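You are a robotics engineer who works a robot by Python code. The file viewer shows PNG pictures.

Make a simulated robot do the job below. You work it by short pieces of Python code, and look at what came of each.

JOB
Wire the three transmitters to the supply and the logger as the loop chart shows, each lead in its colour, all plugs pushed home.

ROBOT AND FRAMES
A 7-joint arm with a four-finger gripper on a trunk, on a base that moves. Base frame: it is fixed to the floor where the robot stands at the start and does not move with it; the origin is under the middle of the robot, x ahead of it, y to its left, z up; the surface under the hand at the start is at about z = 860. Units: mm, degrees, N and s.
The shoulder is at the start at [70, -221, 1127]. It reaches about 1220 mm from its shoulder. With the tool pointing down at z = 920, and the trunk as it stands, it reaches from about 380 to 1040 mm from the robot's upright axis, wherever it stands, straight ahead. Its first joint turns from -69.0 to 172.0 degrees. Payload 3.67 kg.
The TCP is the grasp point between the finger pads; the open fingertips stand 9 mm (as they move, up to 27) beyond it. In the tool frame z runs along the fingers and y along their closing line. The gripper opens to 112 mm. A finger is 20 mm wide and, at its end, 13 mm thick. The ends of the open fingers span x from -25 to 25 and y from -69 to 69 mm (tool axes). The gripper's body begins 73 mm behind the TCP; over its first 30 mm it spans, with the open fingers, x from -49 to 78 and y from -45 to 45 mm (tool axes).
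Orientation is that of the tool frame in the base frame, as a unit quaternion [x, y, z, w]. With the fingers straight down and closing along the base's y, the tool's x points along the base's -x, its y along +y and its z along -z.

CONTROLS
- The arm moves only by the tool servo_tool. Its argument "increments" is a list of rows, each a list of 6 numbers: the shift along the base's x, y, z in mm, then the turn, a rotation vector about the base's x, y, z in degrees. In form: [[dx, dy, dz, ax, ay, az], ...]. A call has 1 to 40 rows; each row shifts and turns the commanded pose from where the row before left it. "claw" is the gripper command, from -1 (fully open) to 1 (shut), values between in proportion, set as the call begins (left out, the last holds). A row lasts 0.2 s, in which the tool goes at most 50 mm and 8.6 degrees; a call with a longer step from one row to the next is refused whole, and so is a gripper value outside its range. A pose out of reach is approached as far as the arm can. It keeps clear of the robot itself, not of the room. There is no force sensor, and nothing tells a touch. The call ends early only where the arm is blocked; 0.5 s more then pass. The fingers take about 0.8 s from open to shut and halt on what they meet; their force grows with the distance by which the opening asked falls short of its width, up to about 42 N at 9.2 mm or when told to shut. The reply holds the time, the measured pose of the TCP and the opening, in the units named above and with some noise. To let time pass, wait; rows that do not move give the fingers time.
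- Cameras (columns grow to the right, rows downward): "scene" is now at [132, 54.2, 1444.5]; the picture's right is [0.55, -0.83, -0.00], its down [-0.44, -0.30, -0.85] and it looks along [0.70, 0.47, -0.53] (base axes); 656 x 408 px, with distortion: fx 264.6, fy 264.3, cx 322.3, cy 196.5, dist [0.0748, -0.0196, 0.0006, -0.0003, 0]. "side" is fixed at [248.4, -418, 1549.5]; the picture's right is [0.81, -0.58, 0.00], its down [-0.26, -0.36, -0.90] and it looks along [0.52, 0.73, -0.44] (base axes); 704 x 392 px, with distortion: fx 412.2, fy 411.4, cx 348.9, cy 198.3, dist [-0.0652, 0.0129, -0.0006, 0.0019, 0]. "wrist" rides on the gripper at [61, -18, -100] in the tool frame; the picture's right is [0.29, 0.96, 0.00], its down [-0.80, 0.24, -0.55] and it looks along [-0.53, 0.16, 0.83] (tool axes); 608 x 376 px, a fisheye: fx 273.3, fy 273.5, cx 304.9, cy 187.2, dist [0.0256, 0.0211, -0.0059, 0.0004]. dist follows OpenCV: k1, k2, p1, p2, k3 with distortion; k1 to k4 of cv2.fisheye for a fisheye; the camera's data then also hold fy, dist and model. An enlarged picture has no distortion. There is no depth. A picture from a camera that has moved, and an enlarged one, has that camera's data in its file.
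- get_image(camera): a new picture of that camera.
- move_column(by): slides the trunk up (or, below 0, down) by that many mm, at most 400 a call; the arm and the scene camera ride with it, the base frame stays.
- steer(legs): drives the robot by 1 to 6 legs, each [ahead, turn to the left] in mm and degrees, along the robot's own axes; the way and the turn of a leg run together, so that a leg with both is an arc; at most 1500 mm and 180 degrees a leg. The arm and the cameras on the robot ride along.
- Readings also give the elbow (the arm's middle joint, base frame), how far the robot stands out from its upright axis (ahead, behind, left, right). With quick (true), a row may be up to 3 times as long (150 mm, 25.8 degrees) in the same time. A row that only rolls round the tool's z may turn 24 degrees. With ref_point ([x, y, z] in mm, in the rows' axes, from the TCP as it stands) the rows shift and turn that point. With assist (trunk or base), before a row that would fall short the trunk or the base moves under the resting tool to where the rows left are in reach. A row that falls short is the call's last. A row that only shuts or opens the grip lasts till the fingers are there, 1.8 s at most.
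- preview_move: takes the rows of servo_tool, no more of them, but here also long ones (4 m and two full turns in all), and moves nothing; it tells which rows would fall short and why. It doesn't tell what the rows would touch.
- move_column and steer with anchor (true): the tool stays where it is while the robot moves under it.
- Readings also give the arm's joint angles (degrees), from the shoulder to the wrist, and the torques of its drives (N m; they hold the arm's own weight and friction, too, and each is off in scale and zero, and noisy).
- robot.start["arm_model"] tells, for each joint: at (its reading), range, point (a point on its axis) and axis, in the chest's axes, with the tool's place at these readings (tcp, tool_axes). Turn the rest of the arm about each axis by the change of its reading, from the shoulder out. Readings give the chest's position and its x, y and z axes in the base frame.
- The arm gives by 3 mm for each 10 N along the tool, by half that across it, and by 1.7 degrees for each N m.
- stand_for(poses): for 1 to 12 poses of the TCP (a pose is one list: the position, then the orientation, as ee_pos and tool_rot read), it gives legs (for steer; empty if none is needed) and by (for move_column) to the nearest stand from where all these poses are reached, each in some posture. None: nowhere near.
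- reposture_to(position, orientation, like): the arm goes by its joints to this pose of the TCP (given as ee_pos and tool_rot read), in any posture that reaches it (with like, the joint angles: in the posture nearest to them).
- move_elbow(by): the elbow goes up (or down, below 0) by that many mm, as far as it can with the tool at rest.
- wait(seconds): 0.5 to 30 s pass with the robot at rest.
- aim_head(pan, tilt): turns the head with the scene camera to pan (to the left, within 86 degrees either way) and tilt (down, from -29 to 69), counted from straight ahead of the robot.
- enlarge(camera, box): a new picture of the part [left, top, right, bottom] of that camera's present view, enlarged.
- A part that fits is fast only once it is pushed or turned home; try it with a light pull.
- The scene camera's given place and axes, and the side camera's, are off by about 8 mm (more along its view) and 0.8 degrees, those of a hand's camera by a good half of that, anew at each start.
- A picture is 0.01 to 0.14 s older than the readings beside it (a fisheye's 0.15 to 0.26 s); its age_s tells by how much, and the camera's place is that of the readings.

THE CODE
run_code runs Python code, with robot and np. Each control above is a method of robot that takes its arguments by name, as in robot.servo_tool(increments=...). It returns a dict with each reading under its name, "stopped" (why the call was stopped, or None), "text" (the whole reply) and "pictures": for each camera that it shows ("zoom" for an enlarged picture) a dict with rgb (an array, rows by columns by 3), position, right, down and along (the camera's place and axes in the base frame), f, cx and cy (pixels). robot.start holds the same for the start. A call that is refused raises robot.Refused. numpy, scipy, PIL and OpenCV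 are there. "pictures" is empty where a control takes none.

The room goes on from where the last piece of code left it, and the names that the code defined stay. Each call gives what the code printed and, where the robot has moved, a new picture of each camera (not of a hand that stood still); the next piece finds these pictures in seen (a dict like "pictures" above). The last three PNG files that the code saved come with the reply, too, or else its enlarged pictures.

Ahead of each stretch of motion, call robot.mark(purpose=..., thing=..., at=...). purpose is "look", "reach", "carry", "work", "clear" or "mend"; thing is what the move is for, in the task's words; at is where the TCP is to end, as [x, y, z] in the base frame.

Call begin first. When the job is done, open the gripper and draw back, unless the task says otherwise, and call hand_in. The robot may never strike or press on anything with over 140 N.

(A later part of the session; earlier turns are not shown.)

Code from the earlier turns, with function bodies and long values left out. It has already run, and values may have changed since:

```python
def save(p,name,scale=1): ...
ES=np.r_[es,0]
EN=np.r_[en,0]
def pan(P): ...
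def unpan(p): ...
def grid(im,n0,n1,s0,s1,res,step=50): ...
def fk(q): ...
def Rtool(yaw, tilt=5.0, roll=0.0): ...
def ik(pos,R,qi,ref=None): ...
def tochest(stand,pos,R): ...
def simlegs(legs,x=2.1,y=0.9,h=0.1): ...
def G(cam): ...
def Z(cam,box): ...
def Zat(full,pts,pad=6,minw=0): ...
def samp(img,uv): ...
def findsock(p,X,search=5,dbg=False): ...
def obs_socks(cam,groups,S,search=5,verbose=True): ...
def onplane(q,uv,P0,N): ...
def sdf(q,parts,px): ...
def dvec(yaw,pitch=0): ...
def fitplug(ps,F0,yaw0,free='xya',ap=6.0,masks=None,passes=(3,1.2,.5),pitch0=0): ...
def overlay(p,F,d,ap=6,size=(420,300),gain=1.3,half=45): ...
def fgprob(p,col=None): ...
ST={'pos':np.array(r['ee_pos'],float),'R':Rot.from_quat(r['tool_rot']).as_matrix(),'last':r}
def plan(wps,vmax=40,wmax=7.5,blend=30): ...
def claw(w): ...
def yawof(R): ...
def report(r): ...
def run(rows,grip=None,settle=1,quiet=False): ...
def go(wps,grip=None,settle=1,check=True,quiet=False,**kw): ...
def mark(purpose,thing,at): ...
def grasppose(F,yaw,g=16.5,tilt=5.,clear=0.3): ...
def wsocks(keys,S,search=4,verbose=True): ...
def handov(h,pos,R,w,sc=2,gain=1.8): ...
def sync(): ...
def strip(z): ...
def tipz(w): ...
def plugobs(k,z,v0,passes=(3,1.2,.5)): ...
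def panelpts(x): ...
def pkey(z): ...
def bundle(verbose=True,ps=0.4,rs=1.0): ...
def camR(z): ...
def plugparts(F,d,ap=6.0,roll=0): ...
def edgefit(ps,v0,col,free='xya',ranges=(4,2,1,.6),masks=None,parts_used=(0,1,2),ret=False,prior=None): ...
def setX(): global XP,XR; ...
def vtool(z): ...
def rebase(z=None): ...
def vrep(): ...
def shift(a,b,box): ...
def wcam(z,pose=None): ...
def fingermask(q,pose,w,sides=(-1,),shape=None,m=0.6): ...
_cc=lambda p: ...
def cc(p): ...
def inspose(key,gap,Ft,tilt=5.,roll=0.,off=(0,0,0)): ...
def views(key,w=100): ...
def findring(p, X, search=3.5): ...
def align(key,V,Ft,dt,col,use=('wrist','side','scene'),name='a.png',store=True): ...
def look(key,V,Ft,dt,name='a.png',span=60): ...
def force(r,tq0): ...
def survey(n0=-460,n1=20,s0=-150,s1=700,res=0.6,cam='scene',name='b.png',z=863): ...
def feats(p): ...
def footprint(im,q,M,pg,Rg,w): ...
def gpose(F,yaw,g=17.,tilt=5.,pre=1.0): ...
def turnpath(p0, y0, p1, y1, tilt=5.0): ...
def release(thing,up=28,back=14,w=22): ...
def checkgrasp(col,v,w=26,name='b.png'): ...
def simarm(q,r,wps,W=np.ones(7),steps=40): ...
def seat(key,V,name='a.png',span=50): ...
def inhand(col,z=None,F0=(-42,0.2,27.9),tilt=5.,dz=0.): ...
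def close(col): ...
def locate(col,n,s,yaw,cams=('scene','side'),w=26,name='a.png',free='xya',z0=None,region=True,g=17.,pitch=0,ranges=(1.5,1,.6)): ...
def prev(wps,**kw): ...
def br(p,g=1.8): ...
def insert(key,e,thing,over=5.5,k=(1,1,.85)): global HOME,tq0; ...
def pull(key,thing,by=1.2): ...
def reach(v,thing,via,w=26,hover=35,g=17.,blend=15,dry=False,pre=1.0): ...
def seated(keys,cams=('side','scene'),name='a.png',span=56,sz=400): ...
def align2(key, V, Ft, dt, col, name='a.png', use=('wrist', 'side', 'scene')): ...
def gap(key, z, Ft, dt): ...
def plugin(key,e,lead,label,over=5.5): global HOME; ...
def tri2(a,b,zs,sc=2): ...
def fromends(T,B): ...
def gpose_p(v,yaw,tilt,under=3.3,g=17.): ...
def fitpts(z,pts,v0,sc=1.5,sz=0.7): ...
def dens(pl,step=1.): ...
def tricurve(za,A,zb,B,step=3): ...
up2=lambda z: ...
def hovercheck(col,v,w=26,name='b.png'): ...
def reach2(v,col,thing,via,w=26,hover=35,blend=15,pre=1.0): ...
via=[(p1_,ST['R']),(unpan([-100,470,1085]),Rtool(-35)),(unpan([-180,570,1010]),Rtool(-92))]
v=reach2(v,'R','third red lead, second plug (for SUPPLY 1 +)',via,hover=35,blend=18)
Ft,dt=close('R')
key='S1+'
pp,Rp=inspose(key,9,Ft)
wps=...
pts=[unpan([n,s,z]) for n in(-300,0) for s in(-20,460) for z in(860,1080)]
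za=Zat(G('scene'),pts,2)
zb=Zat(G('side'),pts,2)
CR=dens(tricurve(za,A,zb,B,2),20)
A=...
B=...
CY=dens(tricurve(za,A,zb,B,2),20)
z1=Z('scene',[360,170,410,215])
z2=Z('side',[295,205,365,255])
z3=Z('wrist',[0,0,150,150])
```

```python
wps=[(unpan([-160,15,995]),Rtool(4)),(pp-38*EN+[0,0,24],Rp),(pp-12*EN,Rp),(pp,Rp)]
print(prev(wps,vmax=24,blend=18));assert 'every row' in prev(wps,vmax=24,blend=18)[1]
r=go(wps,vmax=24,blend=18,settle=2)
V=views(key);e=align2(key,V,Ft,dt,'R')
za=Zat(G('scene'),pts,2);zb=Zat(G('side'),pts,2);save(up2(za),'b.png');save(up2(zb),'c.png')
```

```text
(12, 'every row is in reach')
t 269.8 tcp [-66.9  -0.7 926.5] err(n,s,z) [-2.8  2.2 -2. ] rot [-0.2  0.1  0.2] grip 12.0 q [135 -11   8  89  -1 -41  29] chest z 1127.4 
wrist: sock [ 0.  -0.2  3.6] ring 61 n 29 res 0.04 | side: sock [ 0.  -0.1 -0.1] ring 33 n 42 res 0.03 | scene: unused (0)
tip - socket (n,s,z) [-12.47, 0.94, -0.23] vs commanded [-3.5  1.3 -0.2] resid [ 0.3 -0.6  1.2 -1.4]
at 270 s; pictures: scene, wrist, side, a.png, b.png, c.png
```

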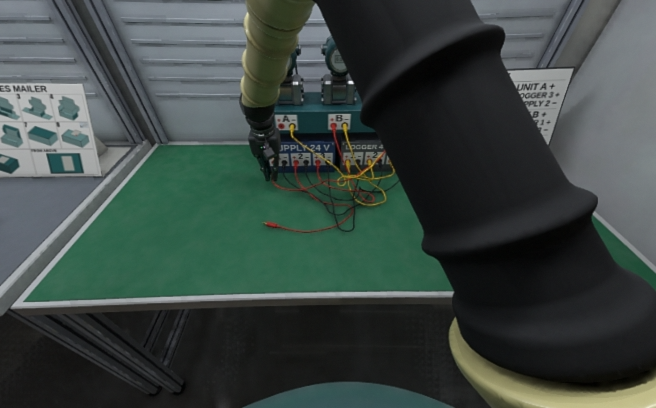

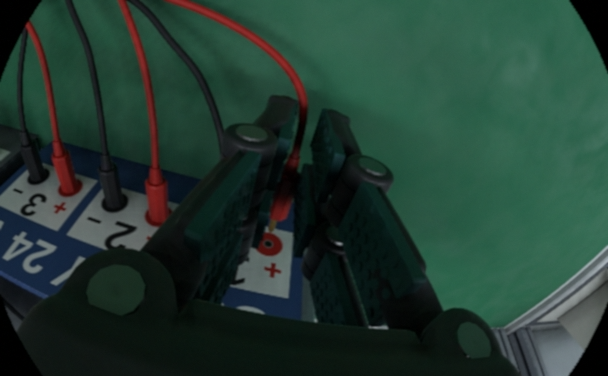

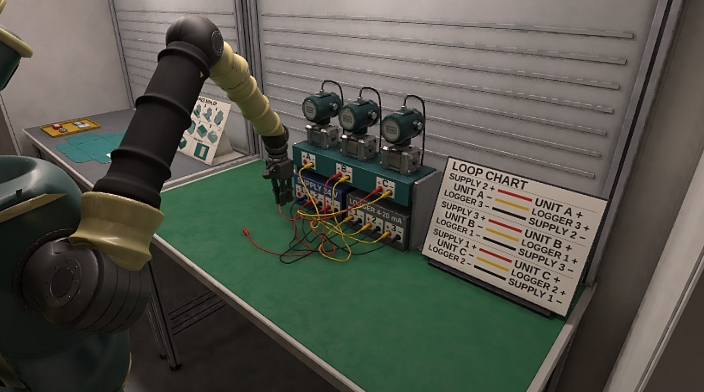

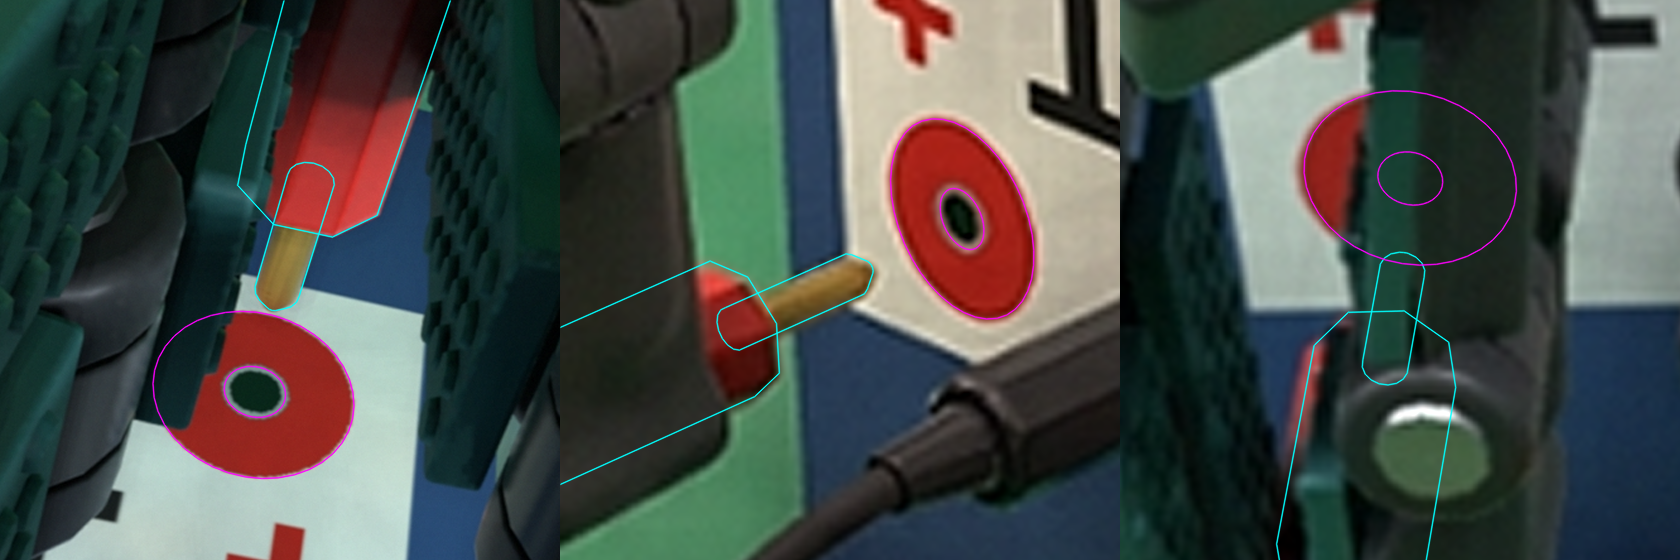

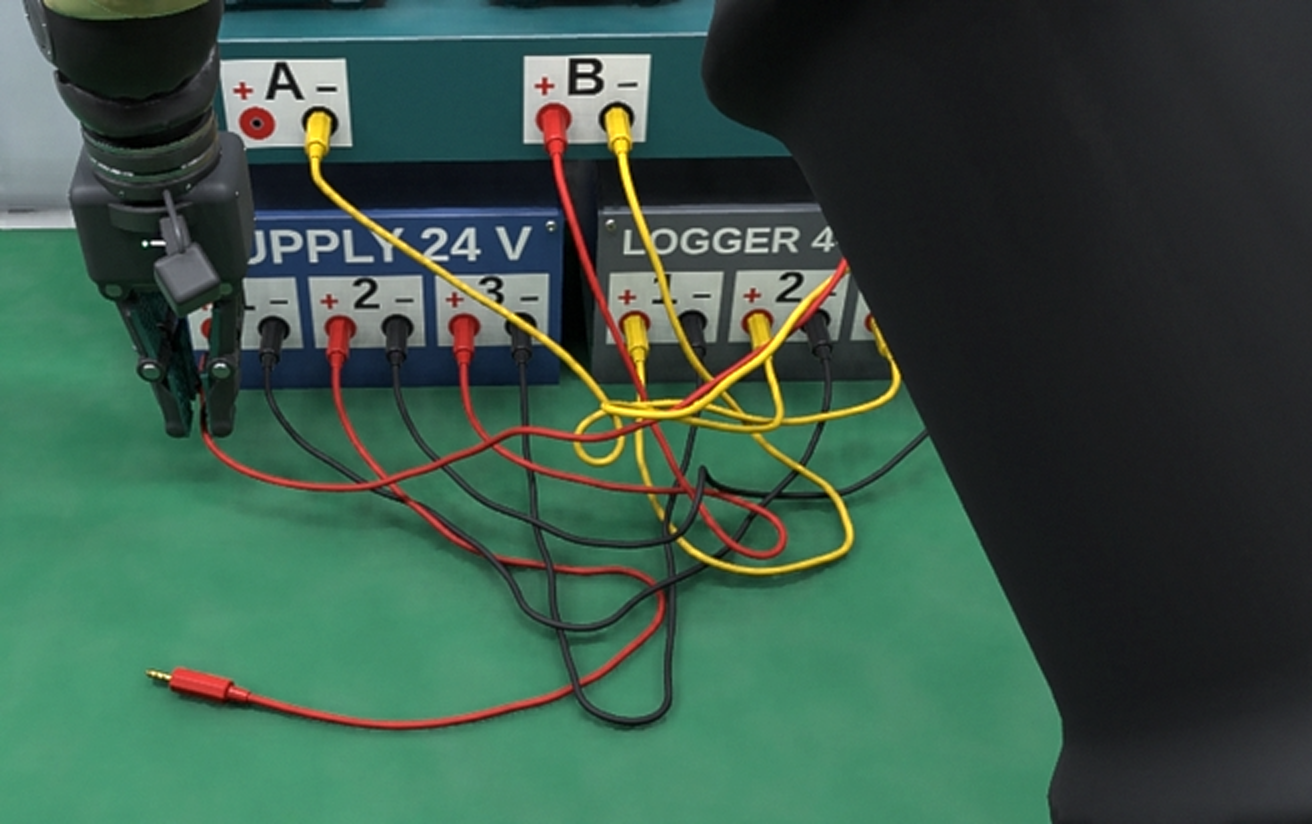

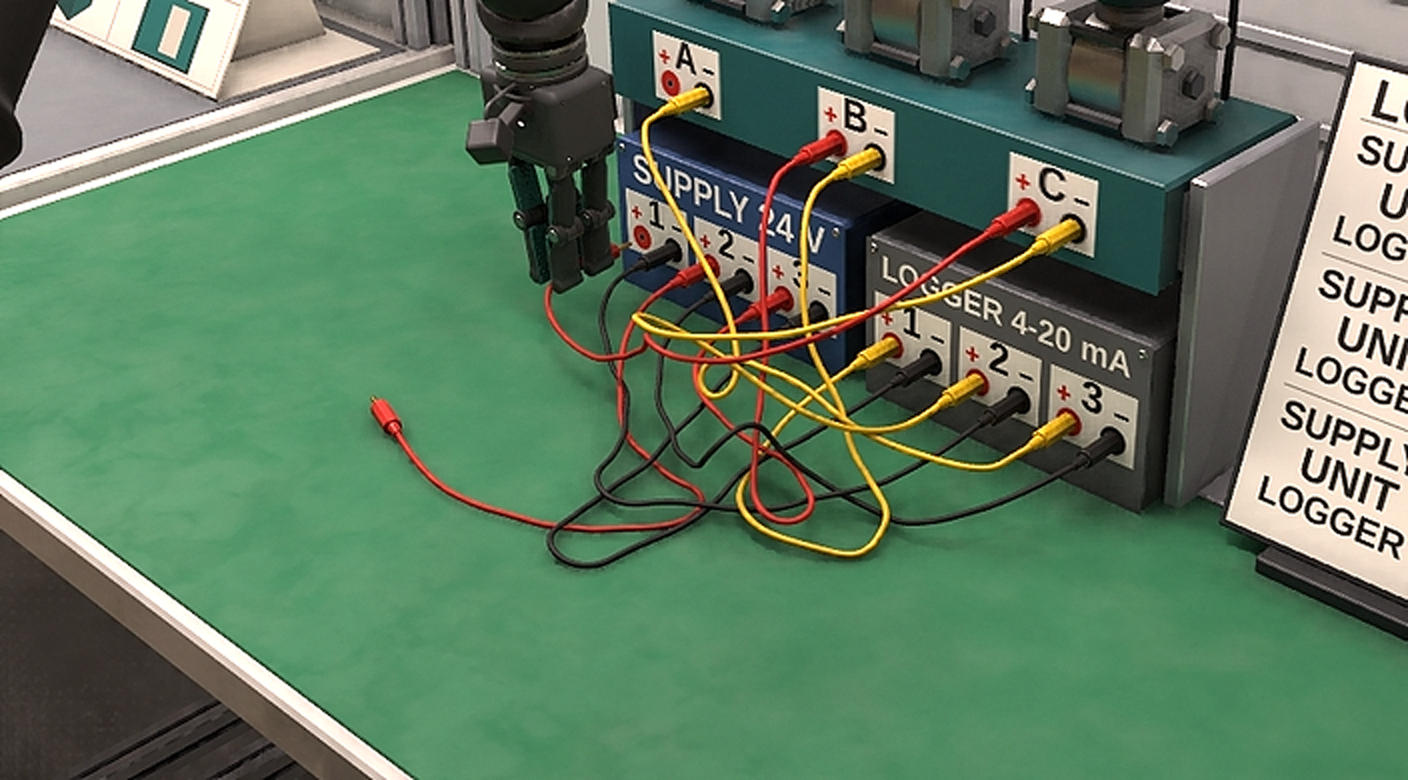

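```python
plugin(key,e,'third red lead','SUPPLY 1 +')
v=locate('R',-238,-1,75,name='c.png')
im=survey(s0=-220,s1=480,res=.55)
```

```text
t 271.7 tcp [-38.8  -3.  926.6] err(n,s,z) [-6.9  0.8 -2.1] rot [-0.3  0.5 -0.1] grip 12.0 q [132 -10   7  84  -1 -44  29] chest z 1127.6 
force [8.7 0.  1.2] gap 0.3
t 272.5 tcp [-39.1  -3.  926.1] err(n,s,z) [-1.7  0.8 -2.6] rot [-0.  -0.1 -0.2] grip 12.0 q [132 -10   7  84  -1 -43  29] chest z 1127.8 
force [-3.  -2.8  0.9] gap 0.47
plug [-240.1    0.8  865.6] yaw 71.9 pitch 0.0 roll 0.0 res 0.12 | each [([-240.2, 0.7], 72.0), ([-239.8, 1.5], 71.7)]
at 273 s; pictures: scene, wrist, side, a.png, c.png, b.png
```

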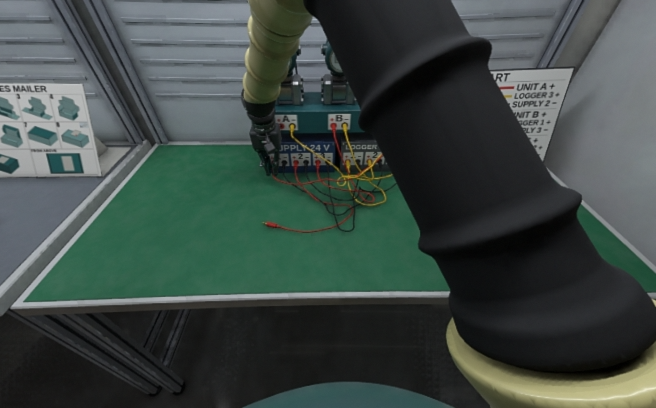

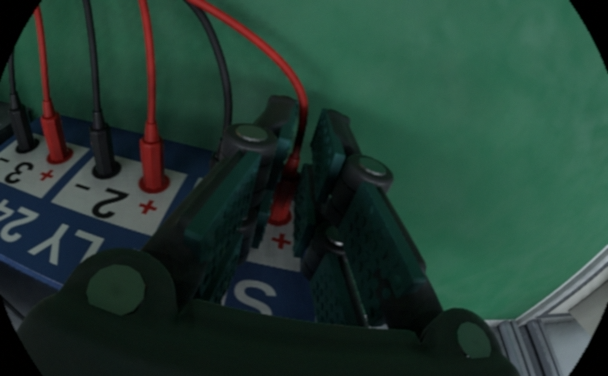

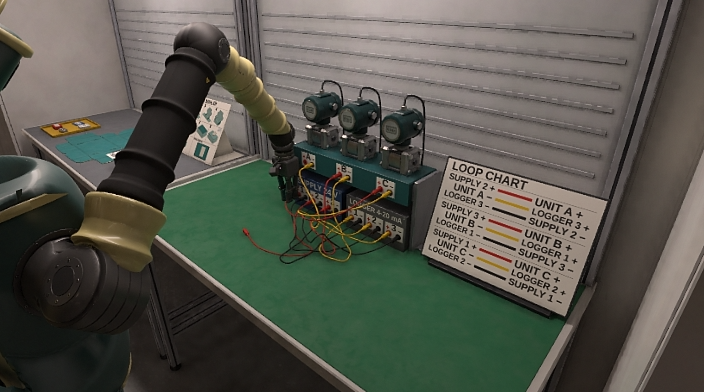

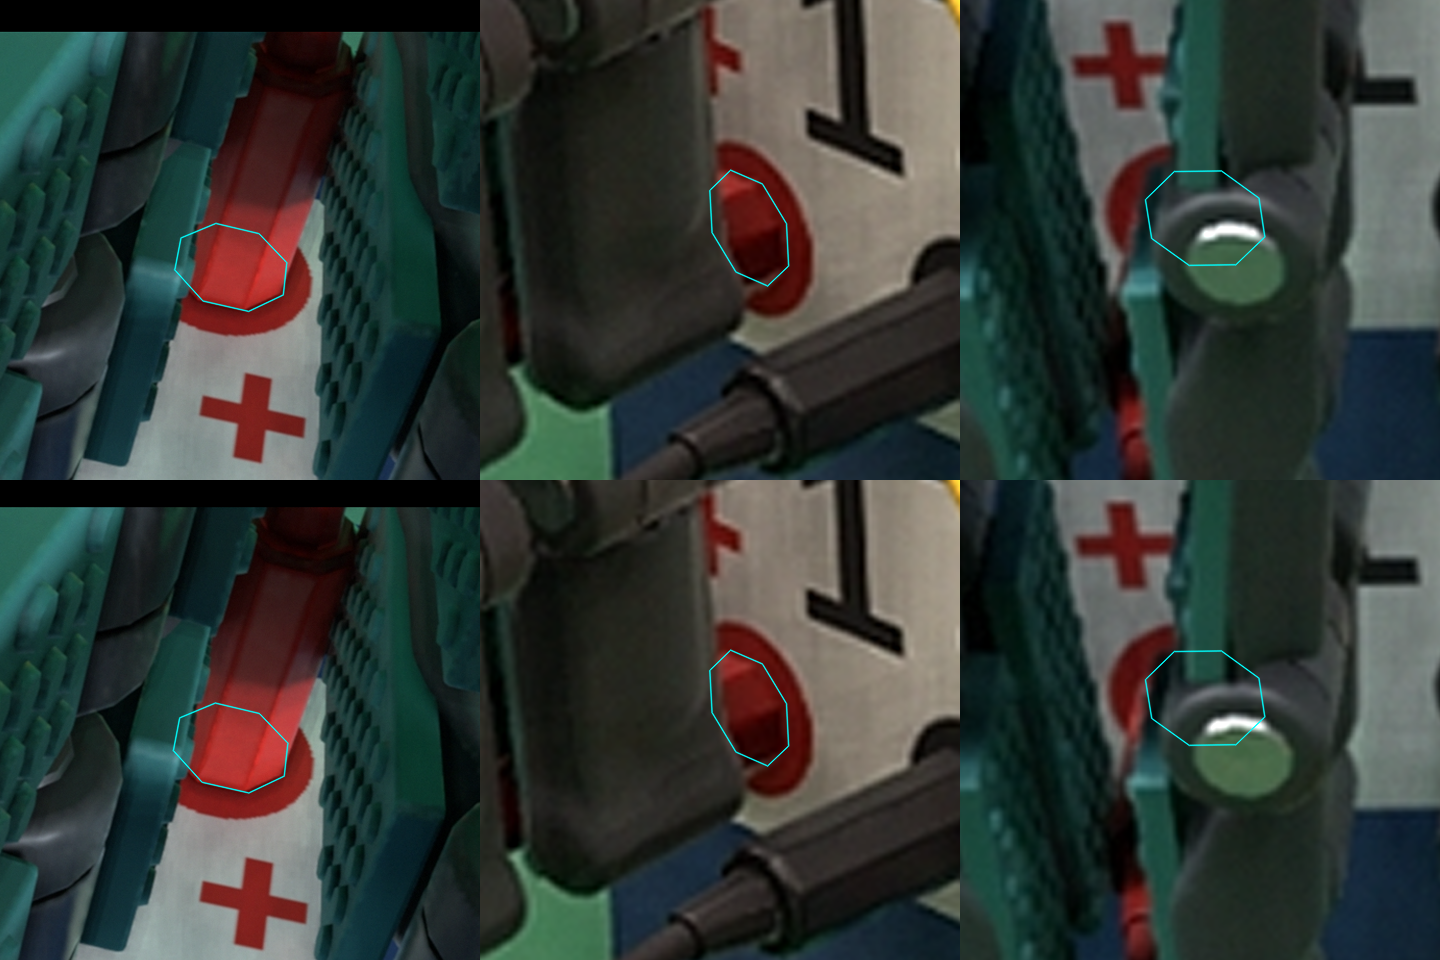

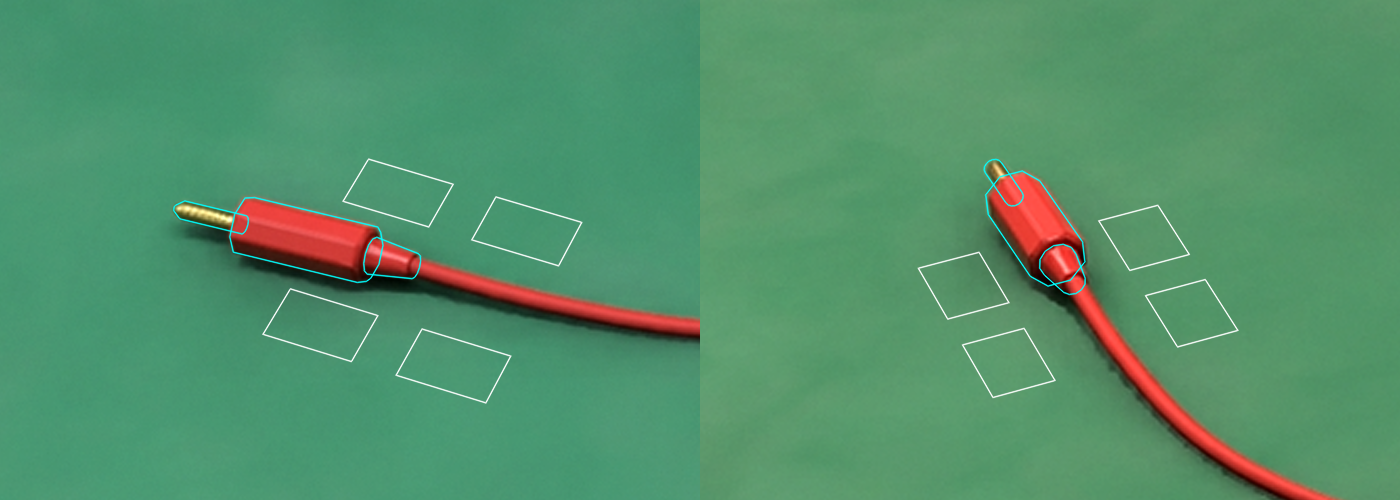

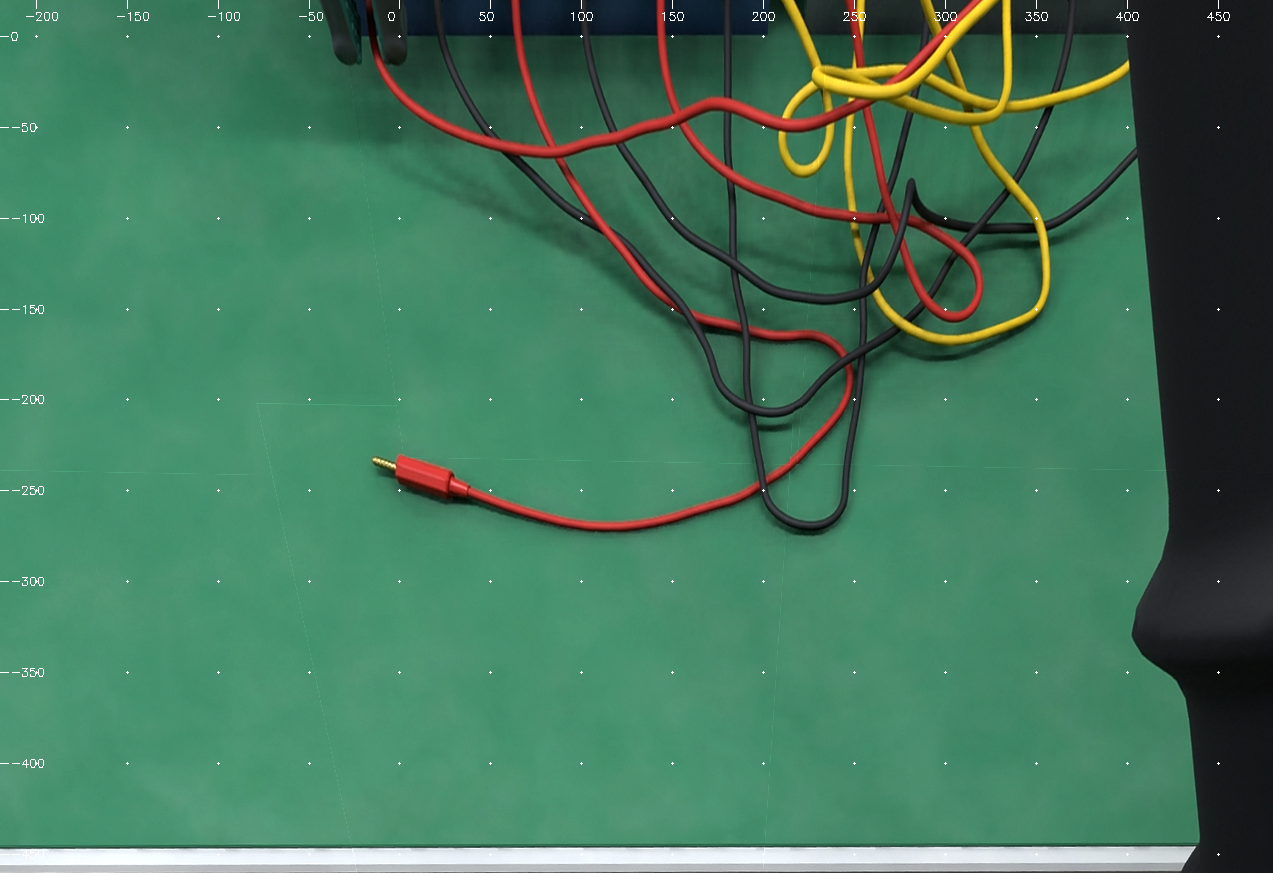

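```python
v[:3]+=0.3*EN+0.6*ES
p1_=ST['pos']+[0,0,34]-10*EN
via=[(p1_,ST['R']),(unpan([-140,0,985]),Rtool(28))]
reach(v,'',via,dry=True,hover=40)
release('third red lead, plug in SUPPLY 1 +',w=21,up=34,back=10)
v=reach2(v,'R','second red lead, second plug (for UNIT A +)',via,hover=35,blend=16)
u,Ft0=checkgrasp('R',v,name='a.png')
seated(['S1+','S1-','S2+','A-'],name='c.png')
```

```text
(13, 'every row is in reach')
(array([136., -10.,   8.,  86.,  -1., -45.,  29.]), array([-412.,  172., 1469.]))
(array([144.,  -5.,  16., 100., -10., -39.,  10.]), array([-447.,  224., 1524.]))
(array([144.,   4.,  23., 118., -27., -29., -17.]), array([-432.,  299., 1531.]))
(array([142.,   2.,  21., 118., -28., -25., -16.]), array([-416.,  281., 1514.]))
hover: shift [-0.8  3.6  0. ] dyaw 0.5 res 0.16 169
t 278.0 tcp [-253.9   47.7  889.6] err(n,s,z) [0.1 0.5 0.8] rot [-0.2 -0.1 -0. ] grip 25.8 q [141   2  21 118 -28 -25 -16] chest z 1127.0 
elbow [-413.1  278.2 1512.4]
plug in open hand [-45.2   0.8  28.2] dyaw -0.2 res 0.07 162 shift [ 0.2 -3.3  0. ]
at 278 s; pictures: scene, wrist, side, b.png, a.png, c.png
```

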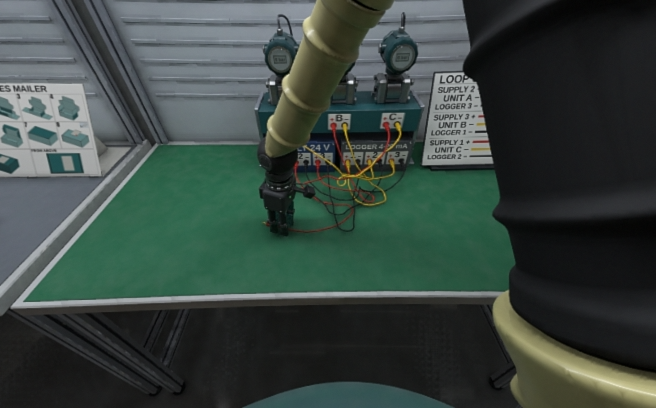

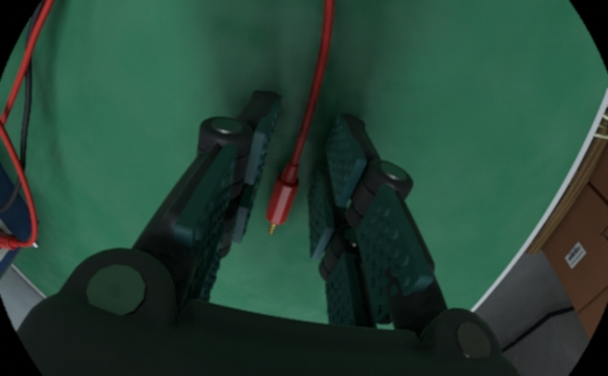

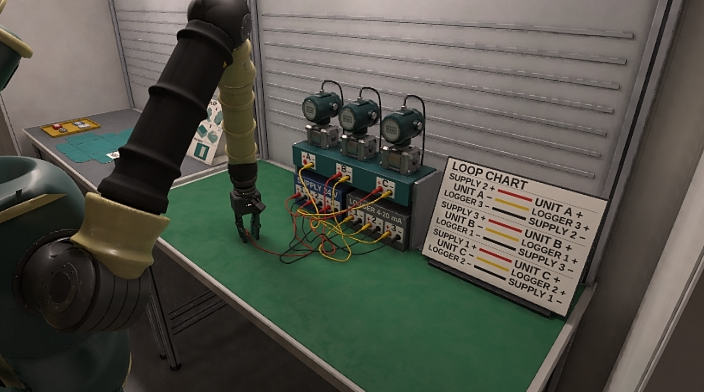

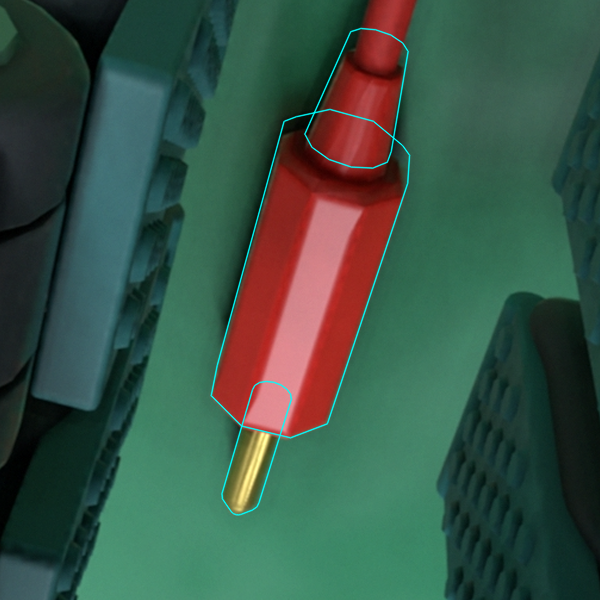

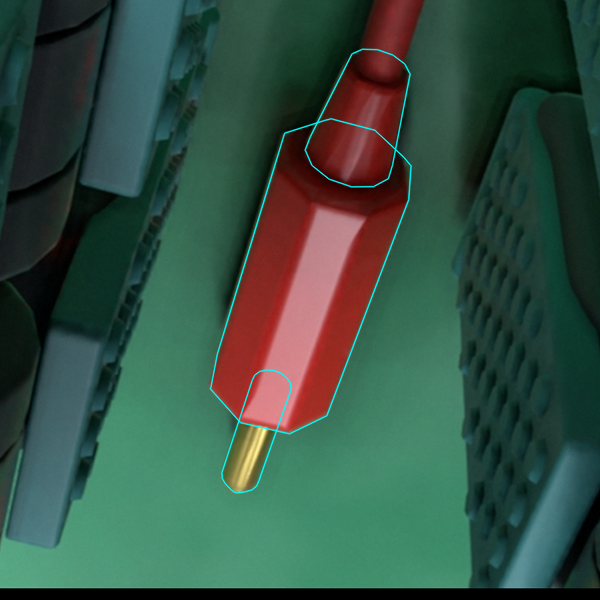

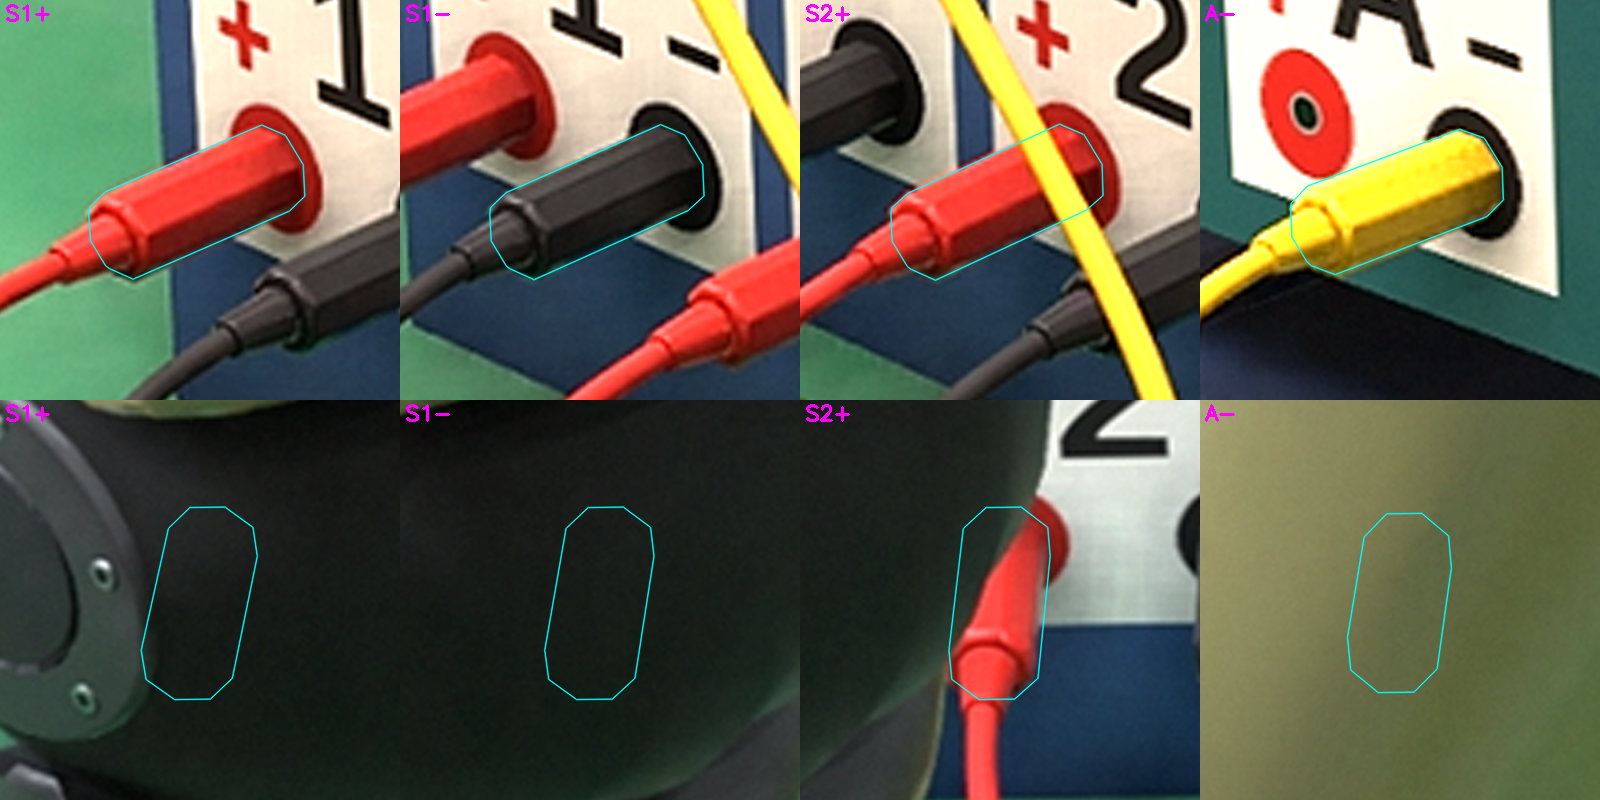

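```python
run([np.r_[2.8*dvec(v[3])+[0,0,.3],0,0,0]],settle=0,quiet=True)
Ft,dt=close('R')
key='A+';pp,Rp=inspose(key,9,Ft);print(pan(pp))
mark('carry','second red lead, plug to UNIT A +',pp)
wps=[(ST['pos']+[0,0,45]-10*ES,Rtool(64)),(unpan([-180,22,1030]),Rtool(18)),(pp-32*EN,Rp),(pp,Rp)]
print(prev(wps,vmax=28,blend=20));assert 'every row' in prev(wps,vmax=28,blend=20)[1]
r=go(wps,vmax=28,blend=20,settle=2)
V=views(key);e=align2(key,V,Ft,dt,'R')
zb=Zat(G('side'),pts,2);save(up2(zb),'b.png')
```

```text
t 279.8 tcp [-253.1   44.   888.1] err(n,s,z) [ 0.  -0.5 -1. ] rot [ 0.1  0.1 -0.1] grip 12.0 q [141   2  21 117 -28 -25 -16] chest z 1126.9 
in hand F [-42.08, 0.3, 27.97] yaw 0.42 res 0.06 83
[ -64.3   35.7 1062.5]
(14, 'every row is in reach')
t 283.3 tcp [ -64.1   36.5 1059.2] err(n,s,z) [ 0.2  0.8 -3.3] rot [-0.1  0.   0. ] grip 12.6 q [145  -7   8  89  -1 -51  27] chest z 1127.2 
wrist: sock [-0.   0.   2.4] ring 76 n 29 res 0.05 | side: sock [-0.  -0.1 -0.2] ring 37 n 41 res 0.03 | scene: unused (18)
tip - socket (n,s,z) [-11.2, -0.06, -0.55] vs commanded [-2.2  0.1 -0.6] resid [ 0.3 -0.4  1.  -1. ]
at 283 s; pictures: scene, wrist, side, c.png, a.png, b.png
```

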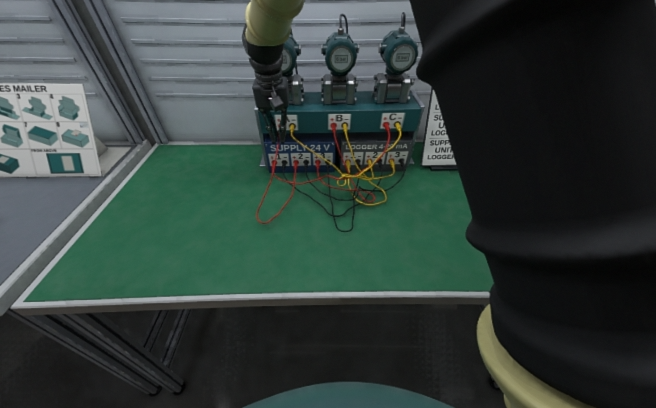

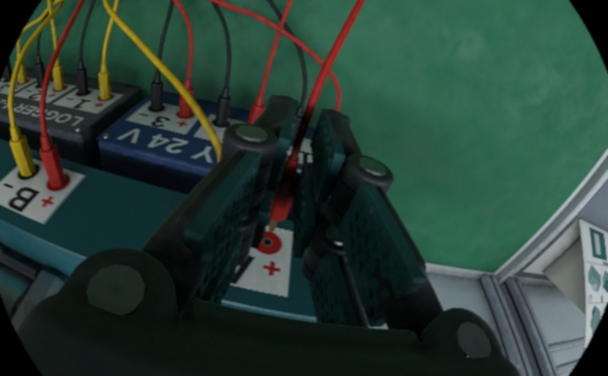

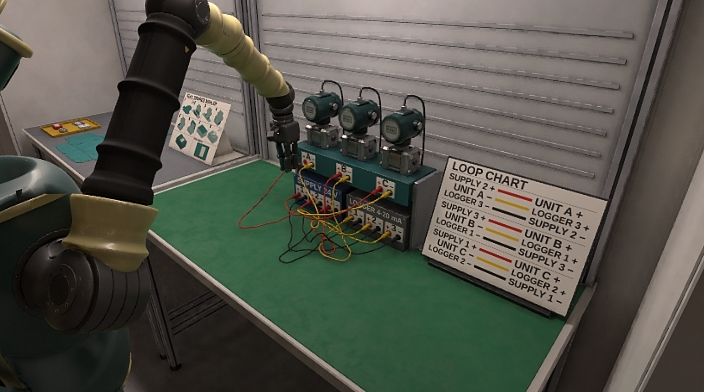

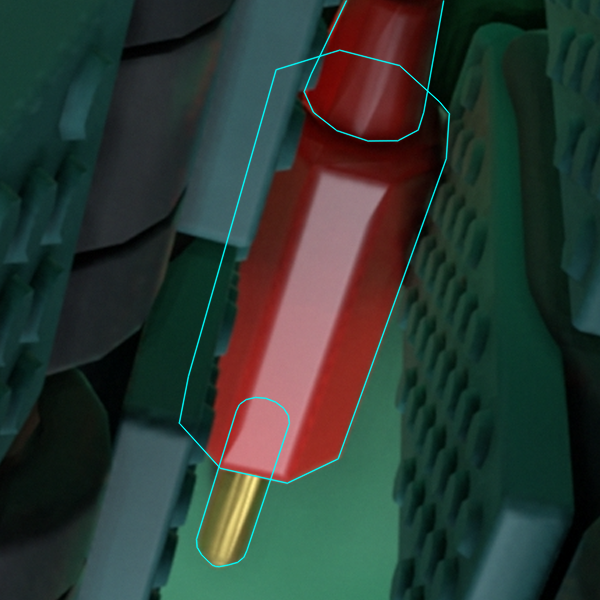

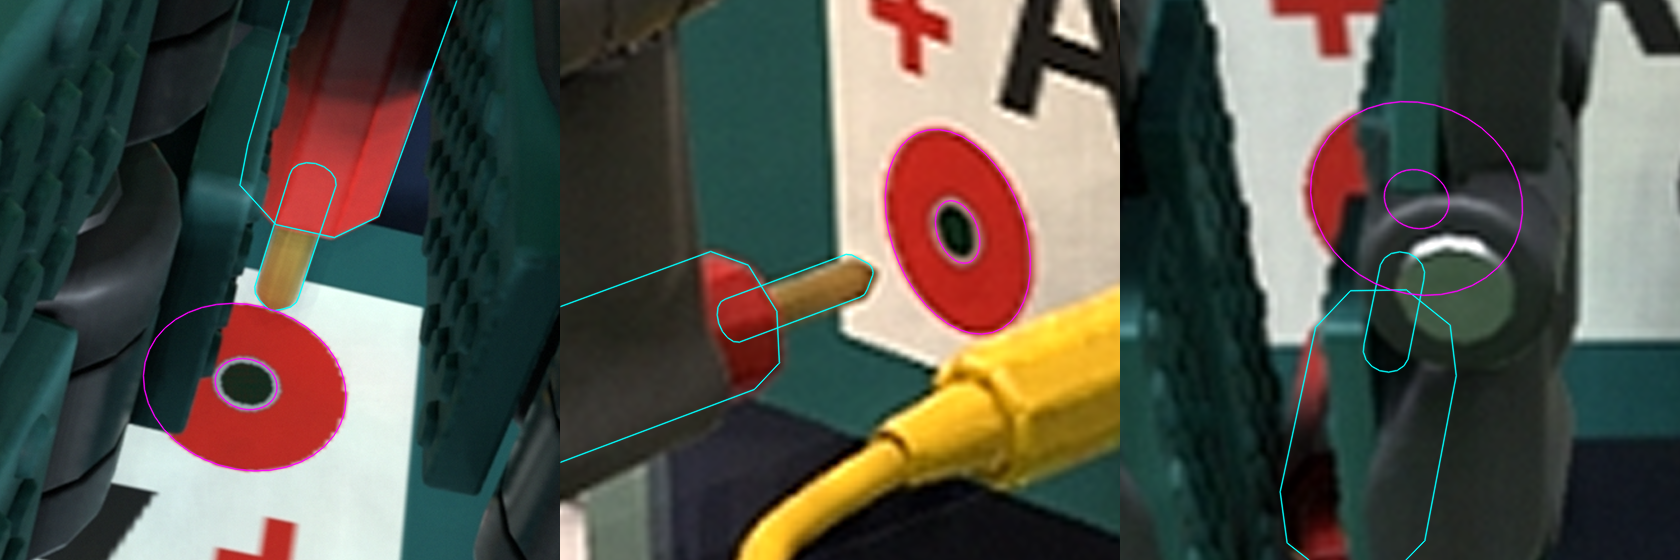

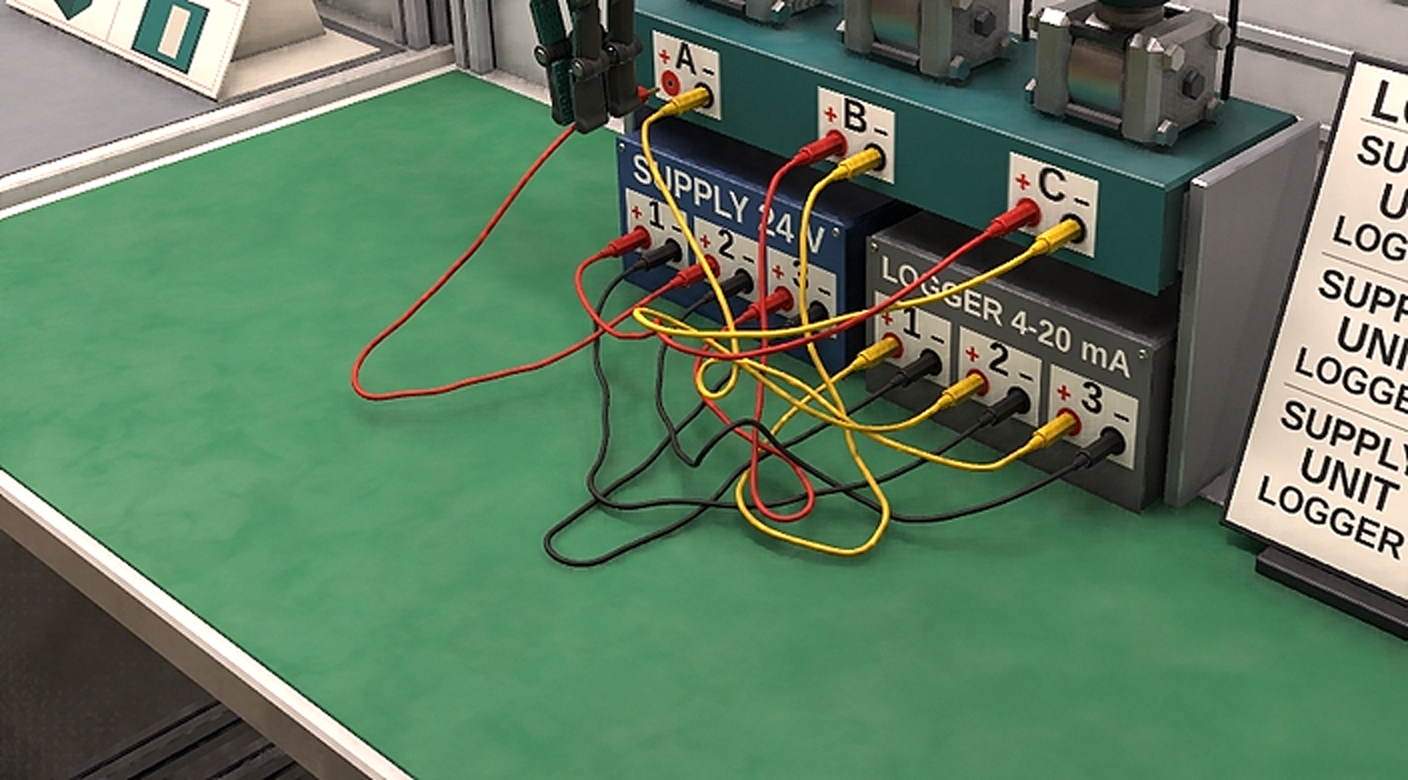

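```python
plugin(key,e,'second red lead','UNIT A +')
```

```text
t 285.4 tcp [ -37.9   37.  1062. ] err(n,s,z) [-5.2  1.3 -1. ] rot [-0.5  0.5 -0.1] grip 12.2 q [142  -7   7  84  -2 -54  26] chest z 1127.6 
force [11.9  0.4  2.2] gap 0.22
t 286.2 tcp [ -39.2   35.5 1061.7] err(n,s,z) [-0.5 -0.3 -1.3] rot [-0.3  0.1  0. ] grip 12.2 q [142  -7   7  85  -2 -53  26] chest z 1127.4 
force [-1.9 -3.1  1.9] gap 0.37
at 286 s; pictures: scene, wrist, side, a.png
```

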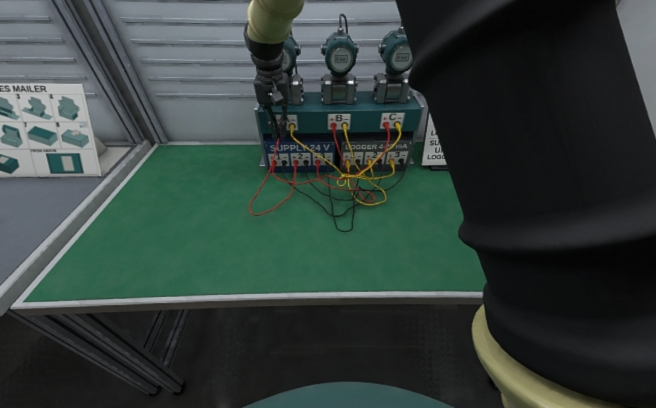

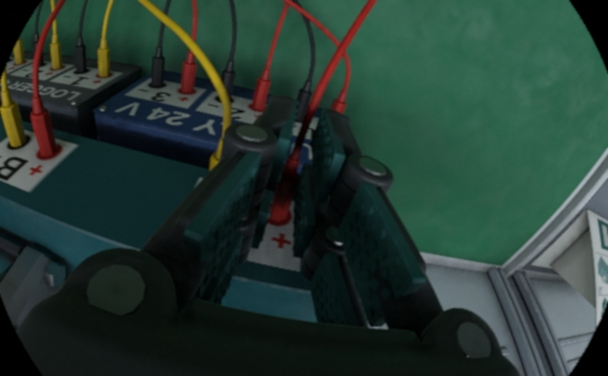

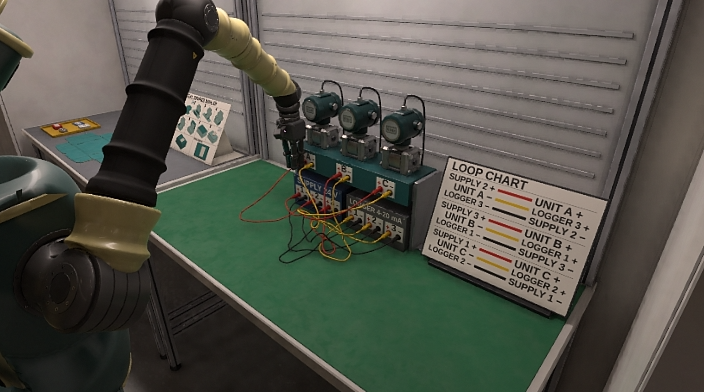

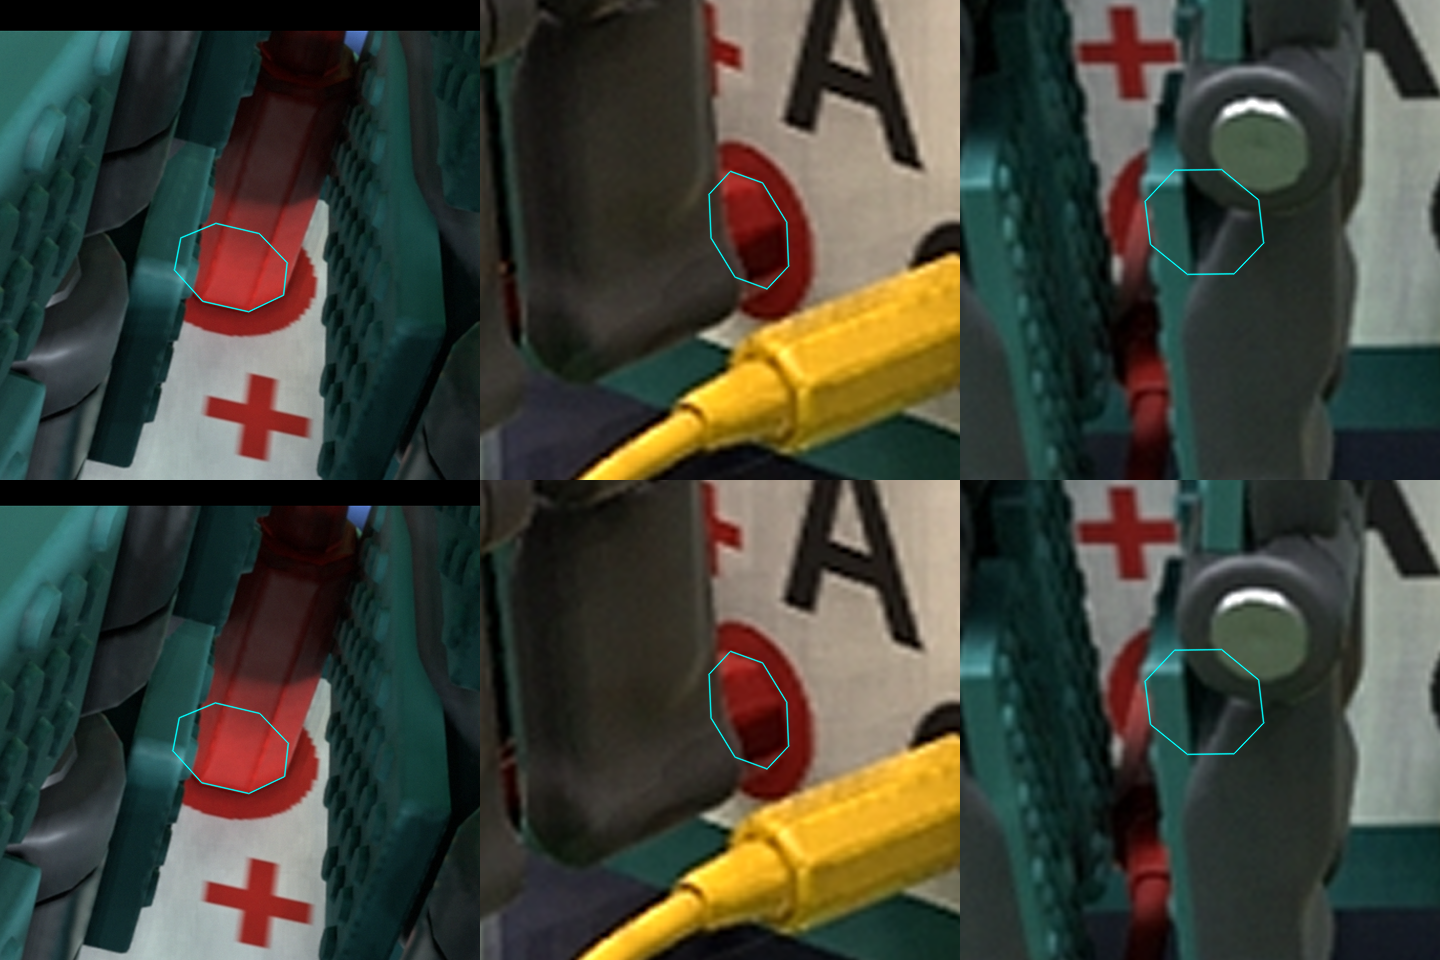

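```python
pe=unpan([-190,-10,1150])
wps=[(pe,ST['R'])];p1_=ST['pos']+[0,0,30]-18*EN
print(prev([(p1_,ST['R'])]+wps,blend=14))
mark('clear','second red lead, plug in UNIT A +: let go and draw back',pe)
run([[0]*6],grip=21,settle=0,quiet=True)
go([(p1_,ST['R']),(p1_+[0,0,22]-35*EN-10*ES,ST['R'])],blend=12,settle=0,quiet=True)
r=go([(pe,ST['R'])],grip=100,settle=2)
seated(['S1+','S1-','S2+','S2-','S3+','S3-'],cams=('side','scene'),name='a.png',sz=300)
seated(['L1+','L1-','L2+','L2-','L3+','L3-'],cams=('side','scene'),name='b.png',sz=300)
seated(['A+','A-','B+','B-','C+','C-'],cams=('side','scene'),name='c.png',sz=300)
```

```text
(7, 'every row is in reach')
t 289.4 tcp [-191.   -11.  1148.6] err(n,s,z) [-1.  -1.  -1.4] rot [-0.2 -0.1 -0.2] grip 99.6 q [159 -10  15  99   1 -54  33] chest z 1127.2
at 289 s; pictures: scene, wrist, side, a.png, b.png, c.png
```

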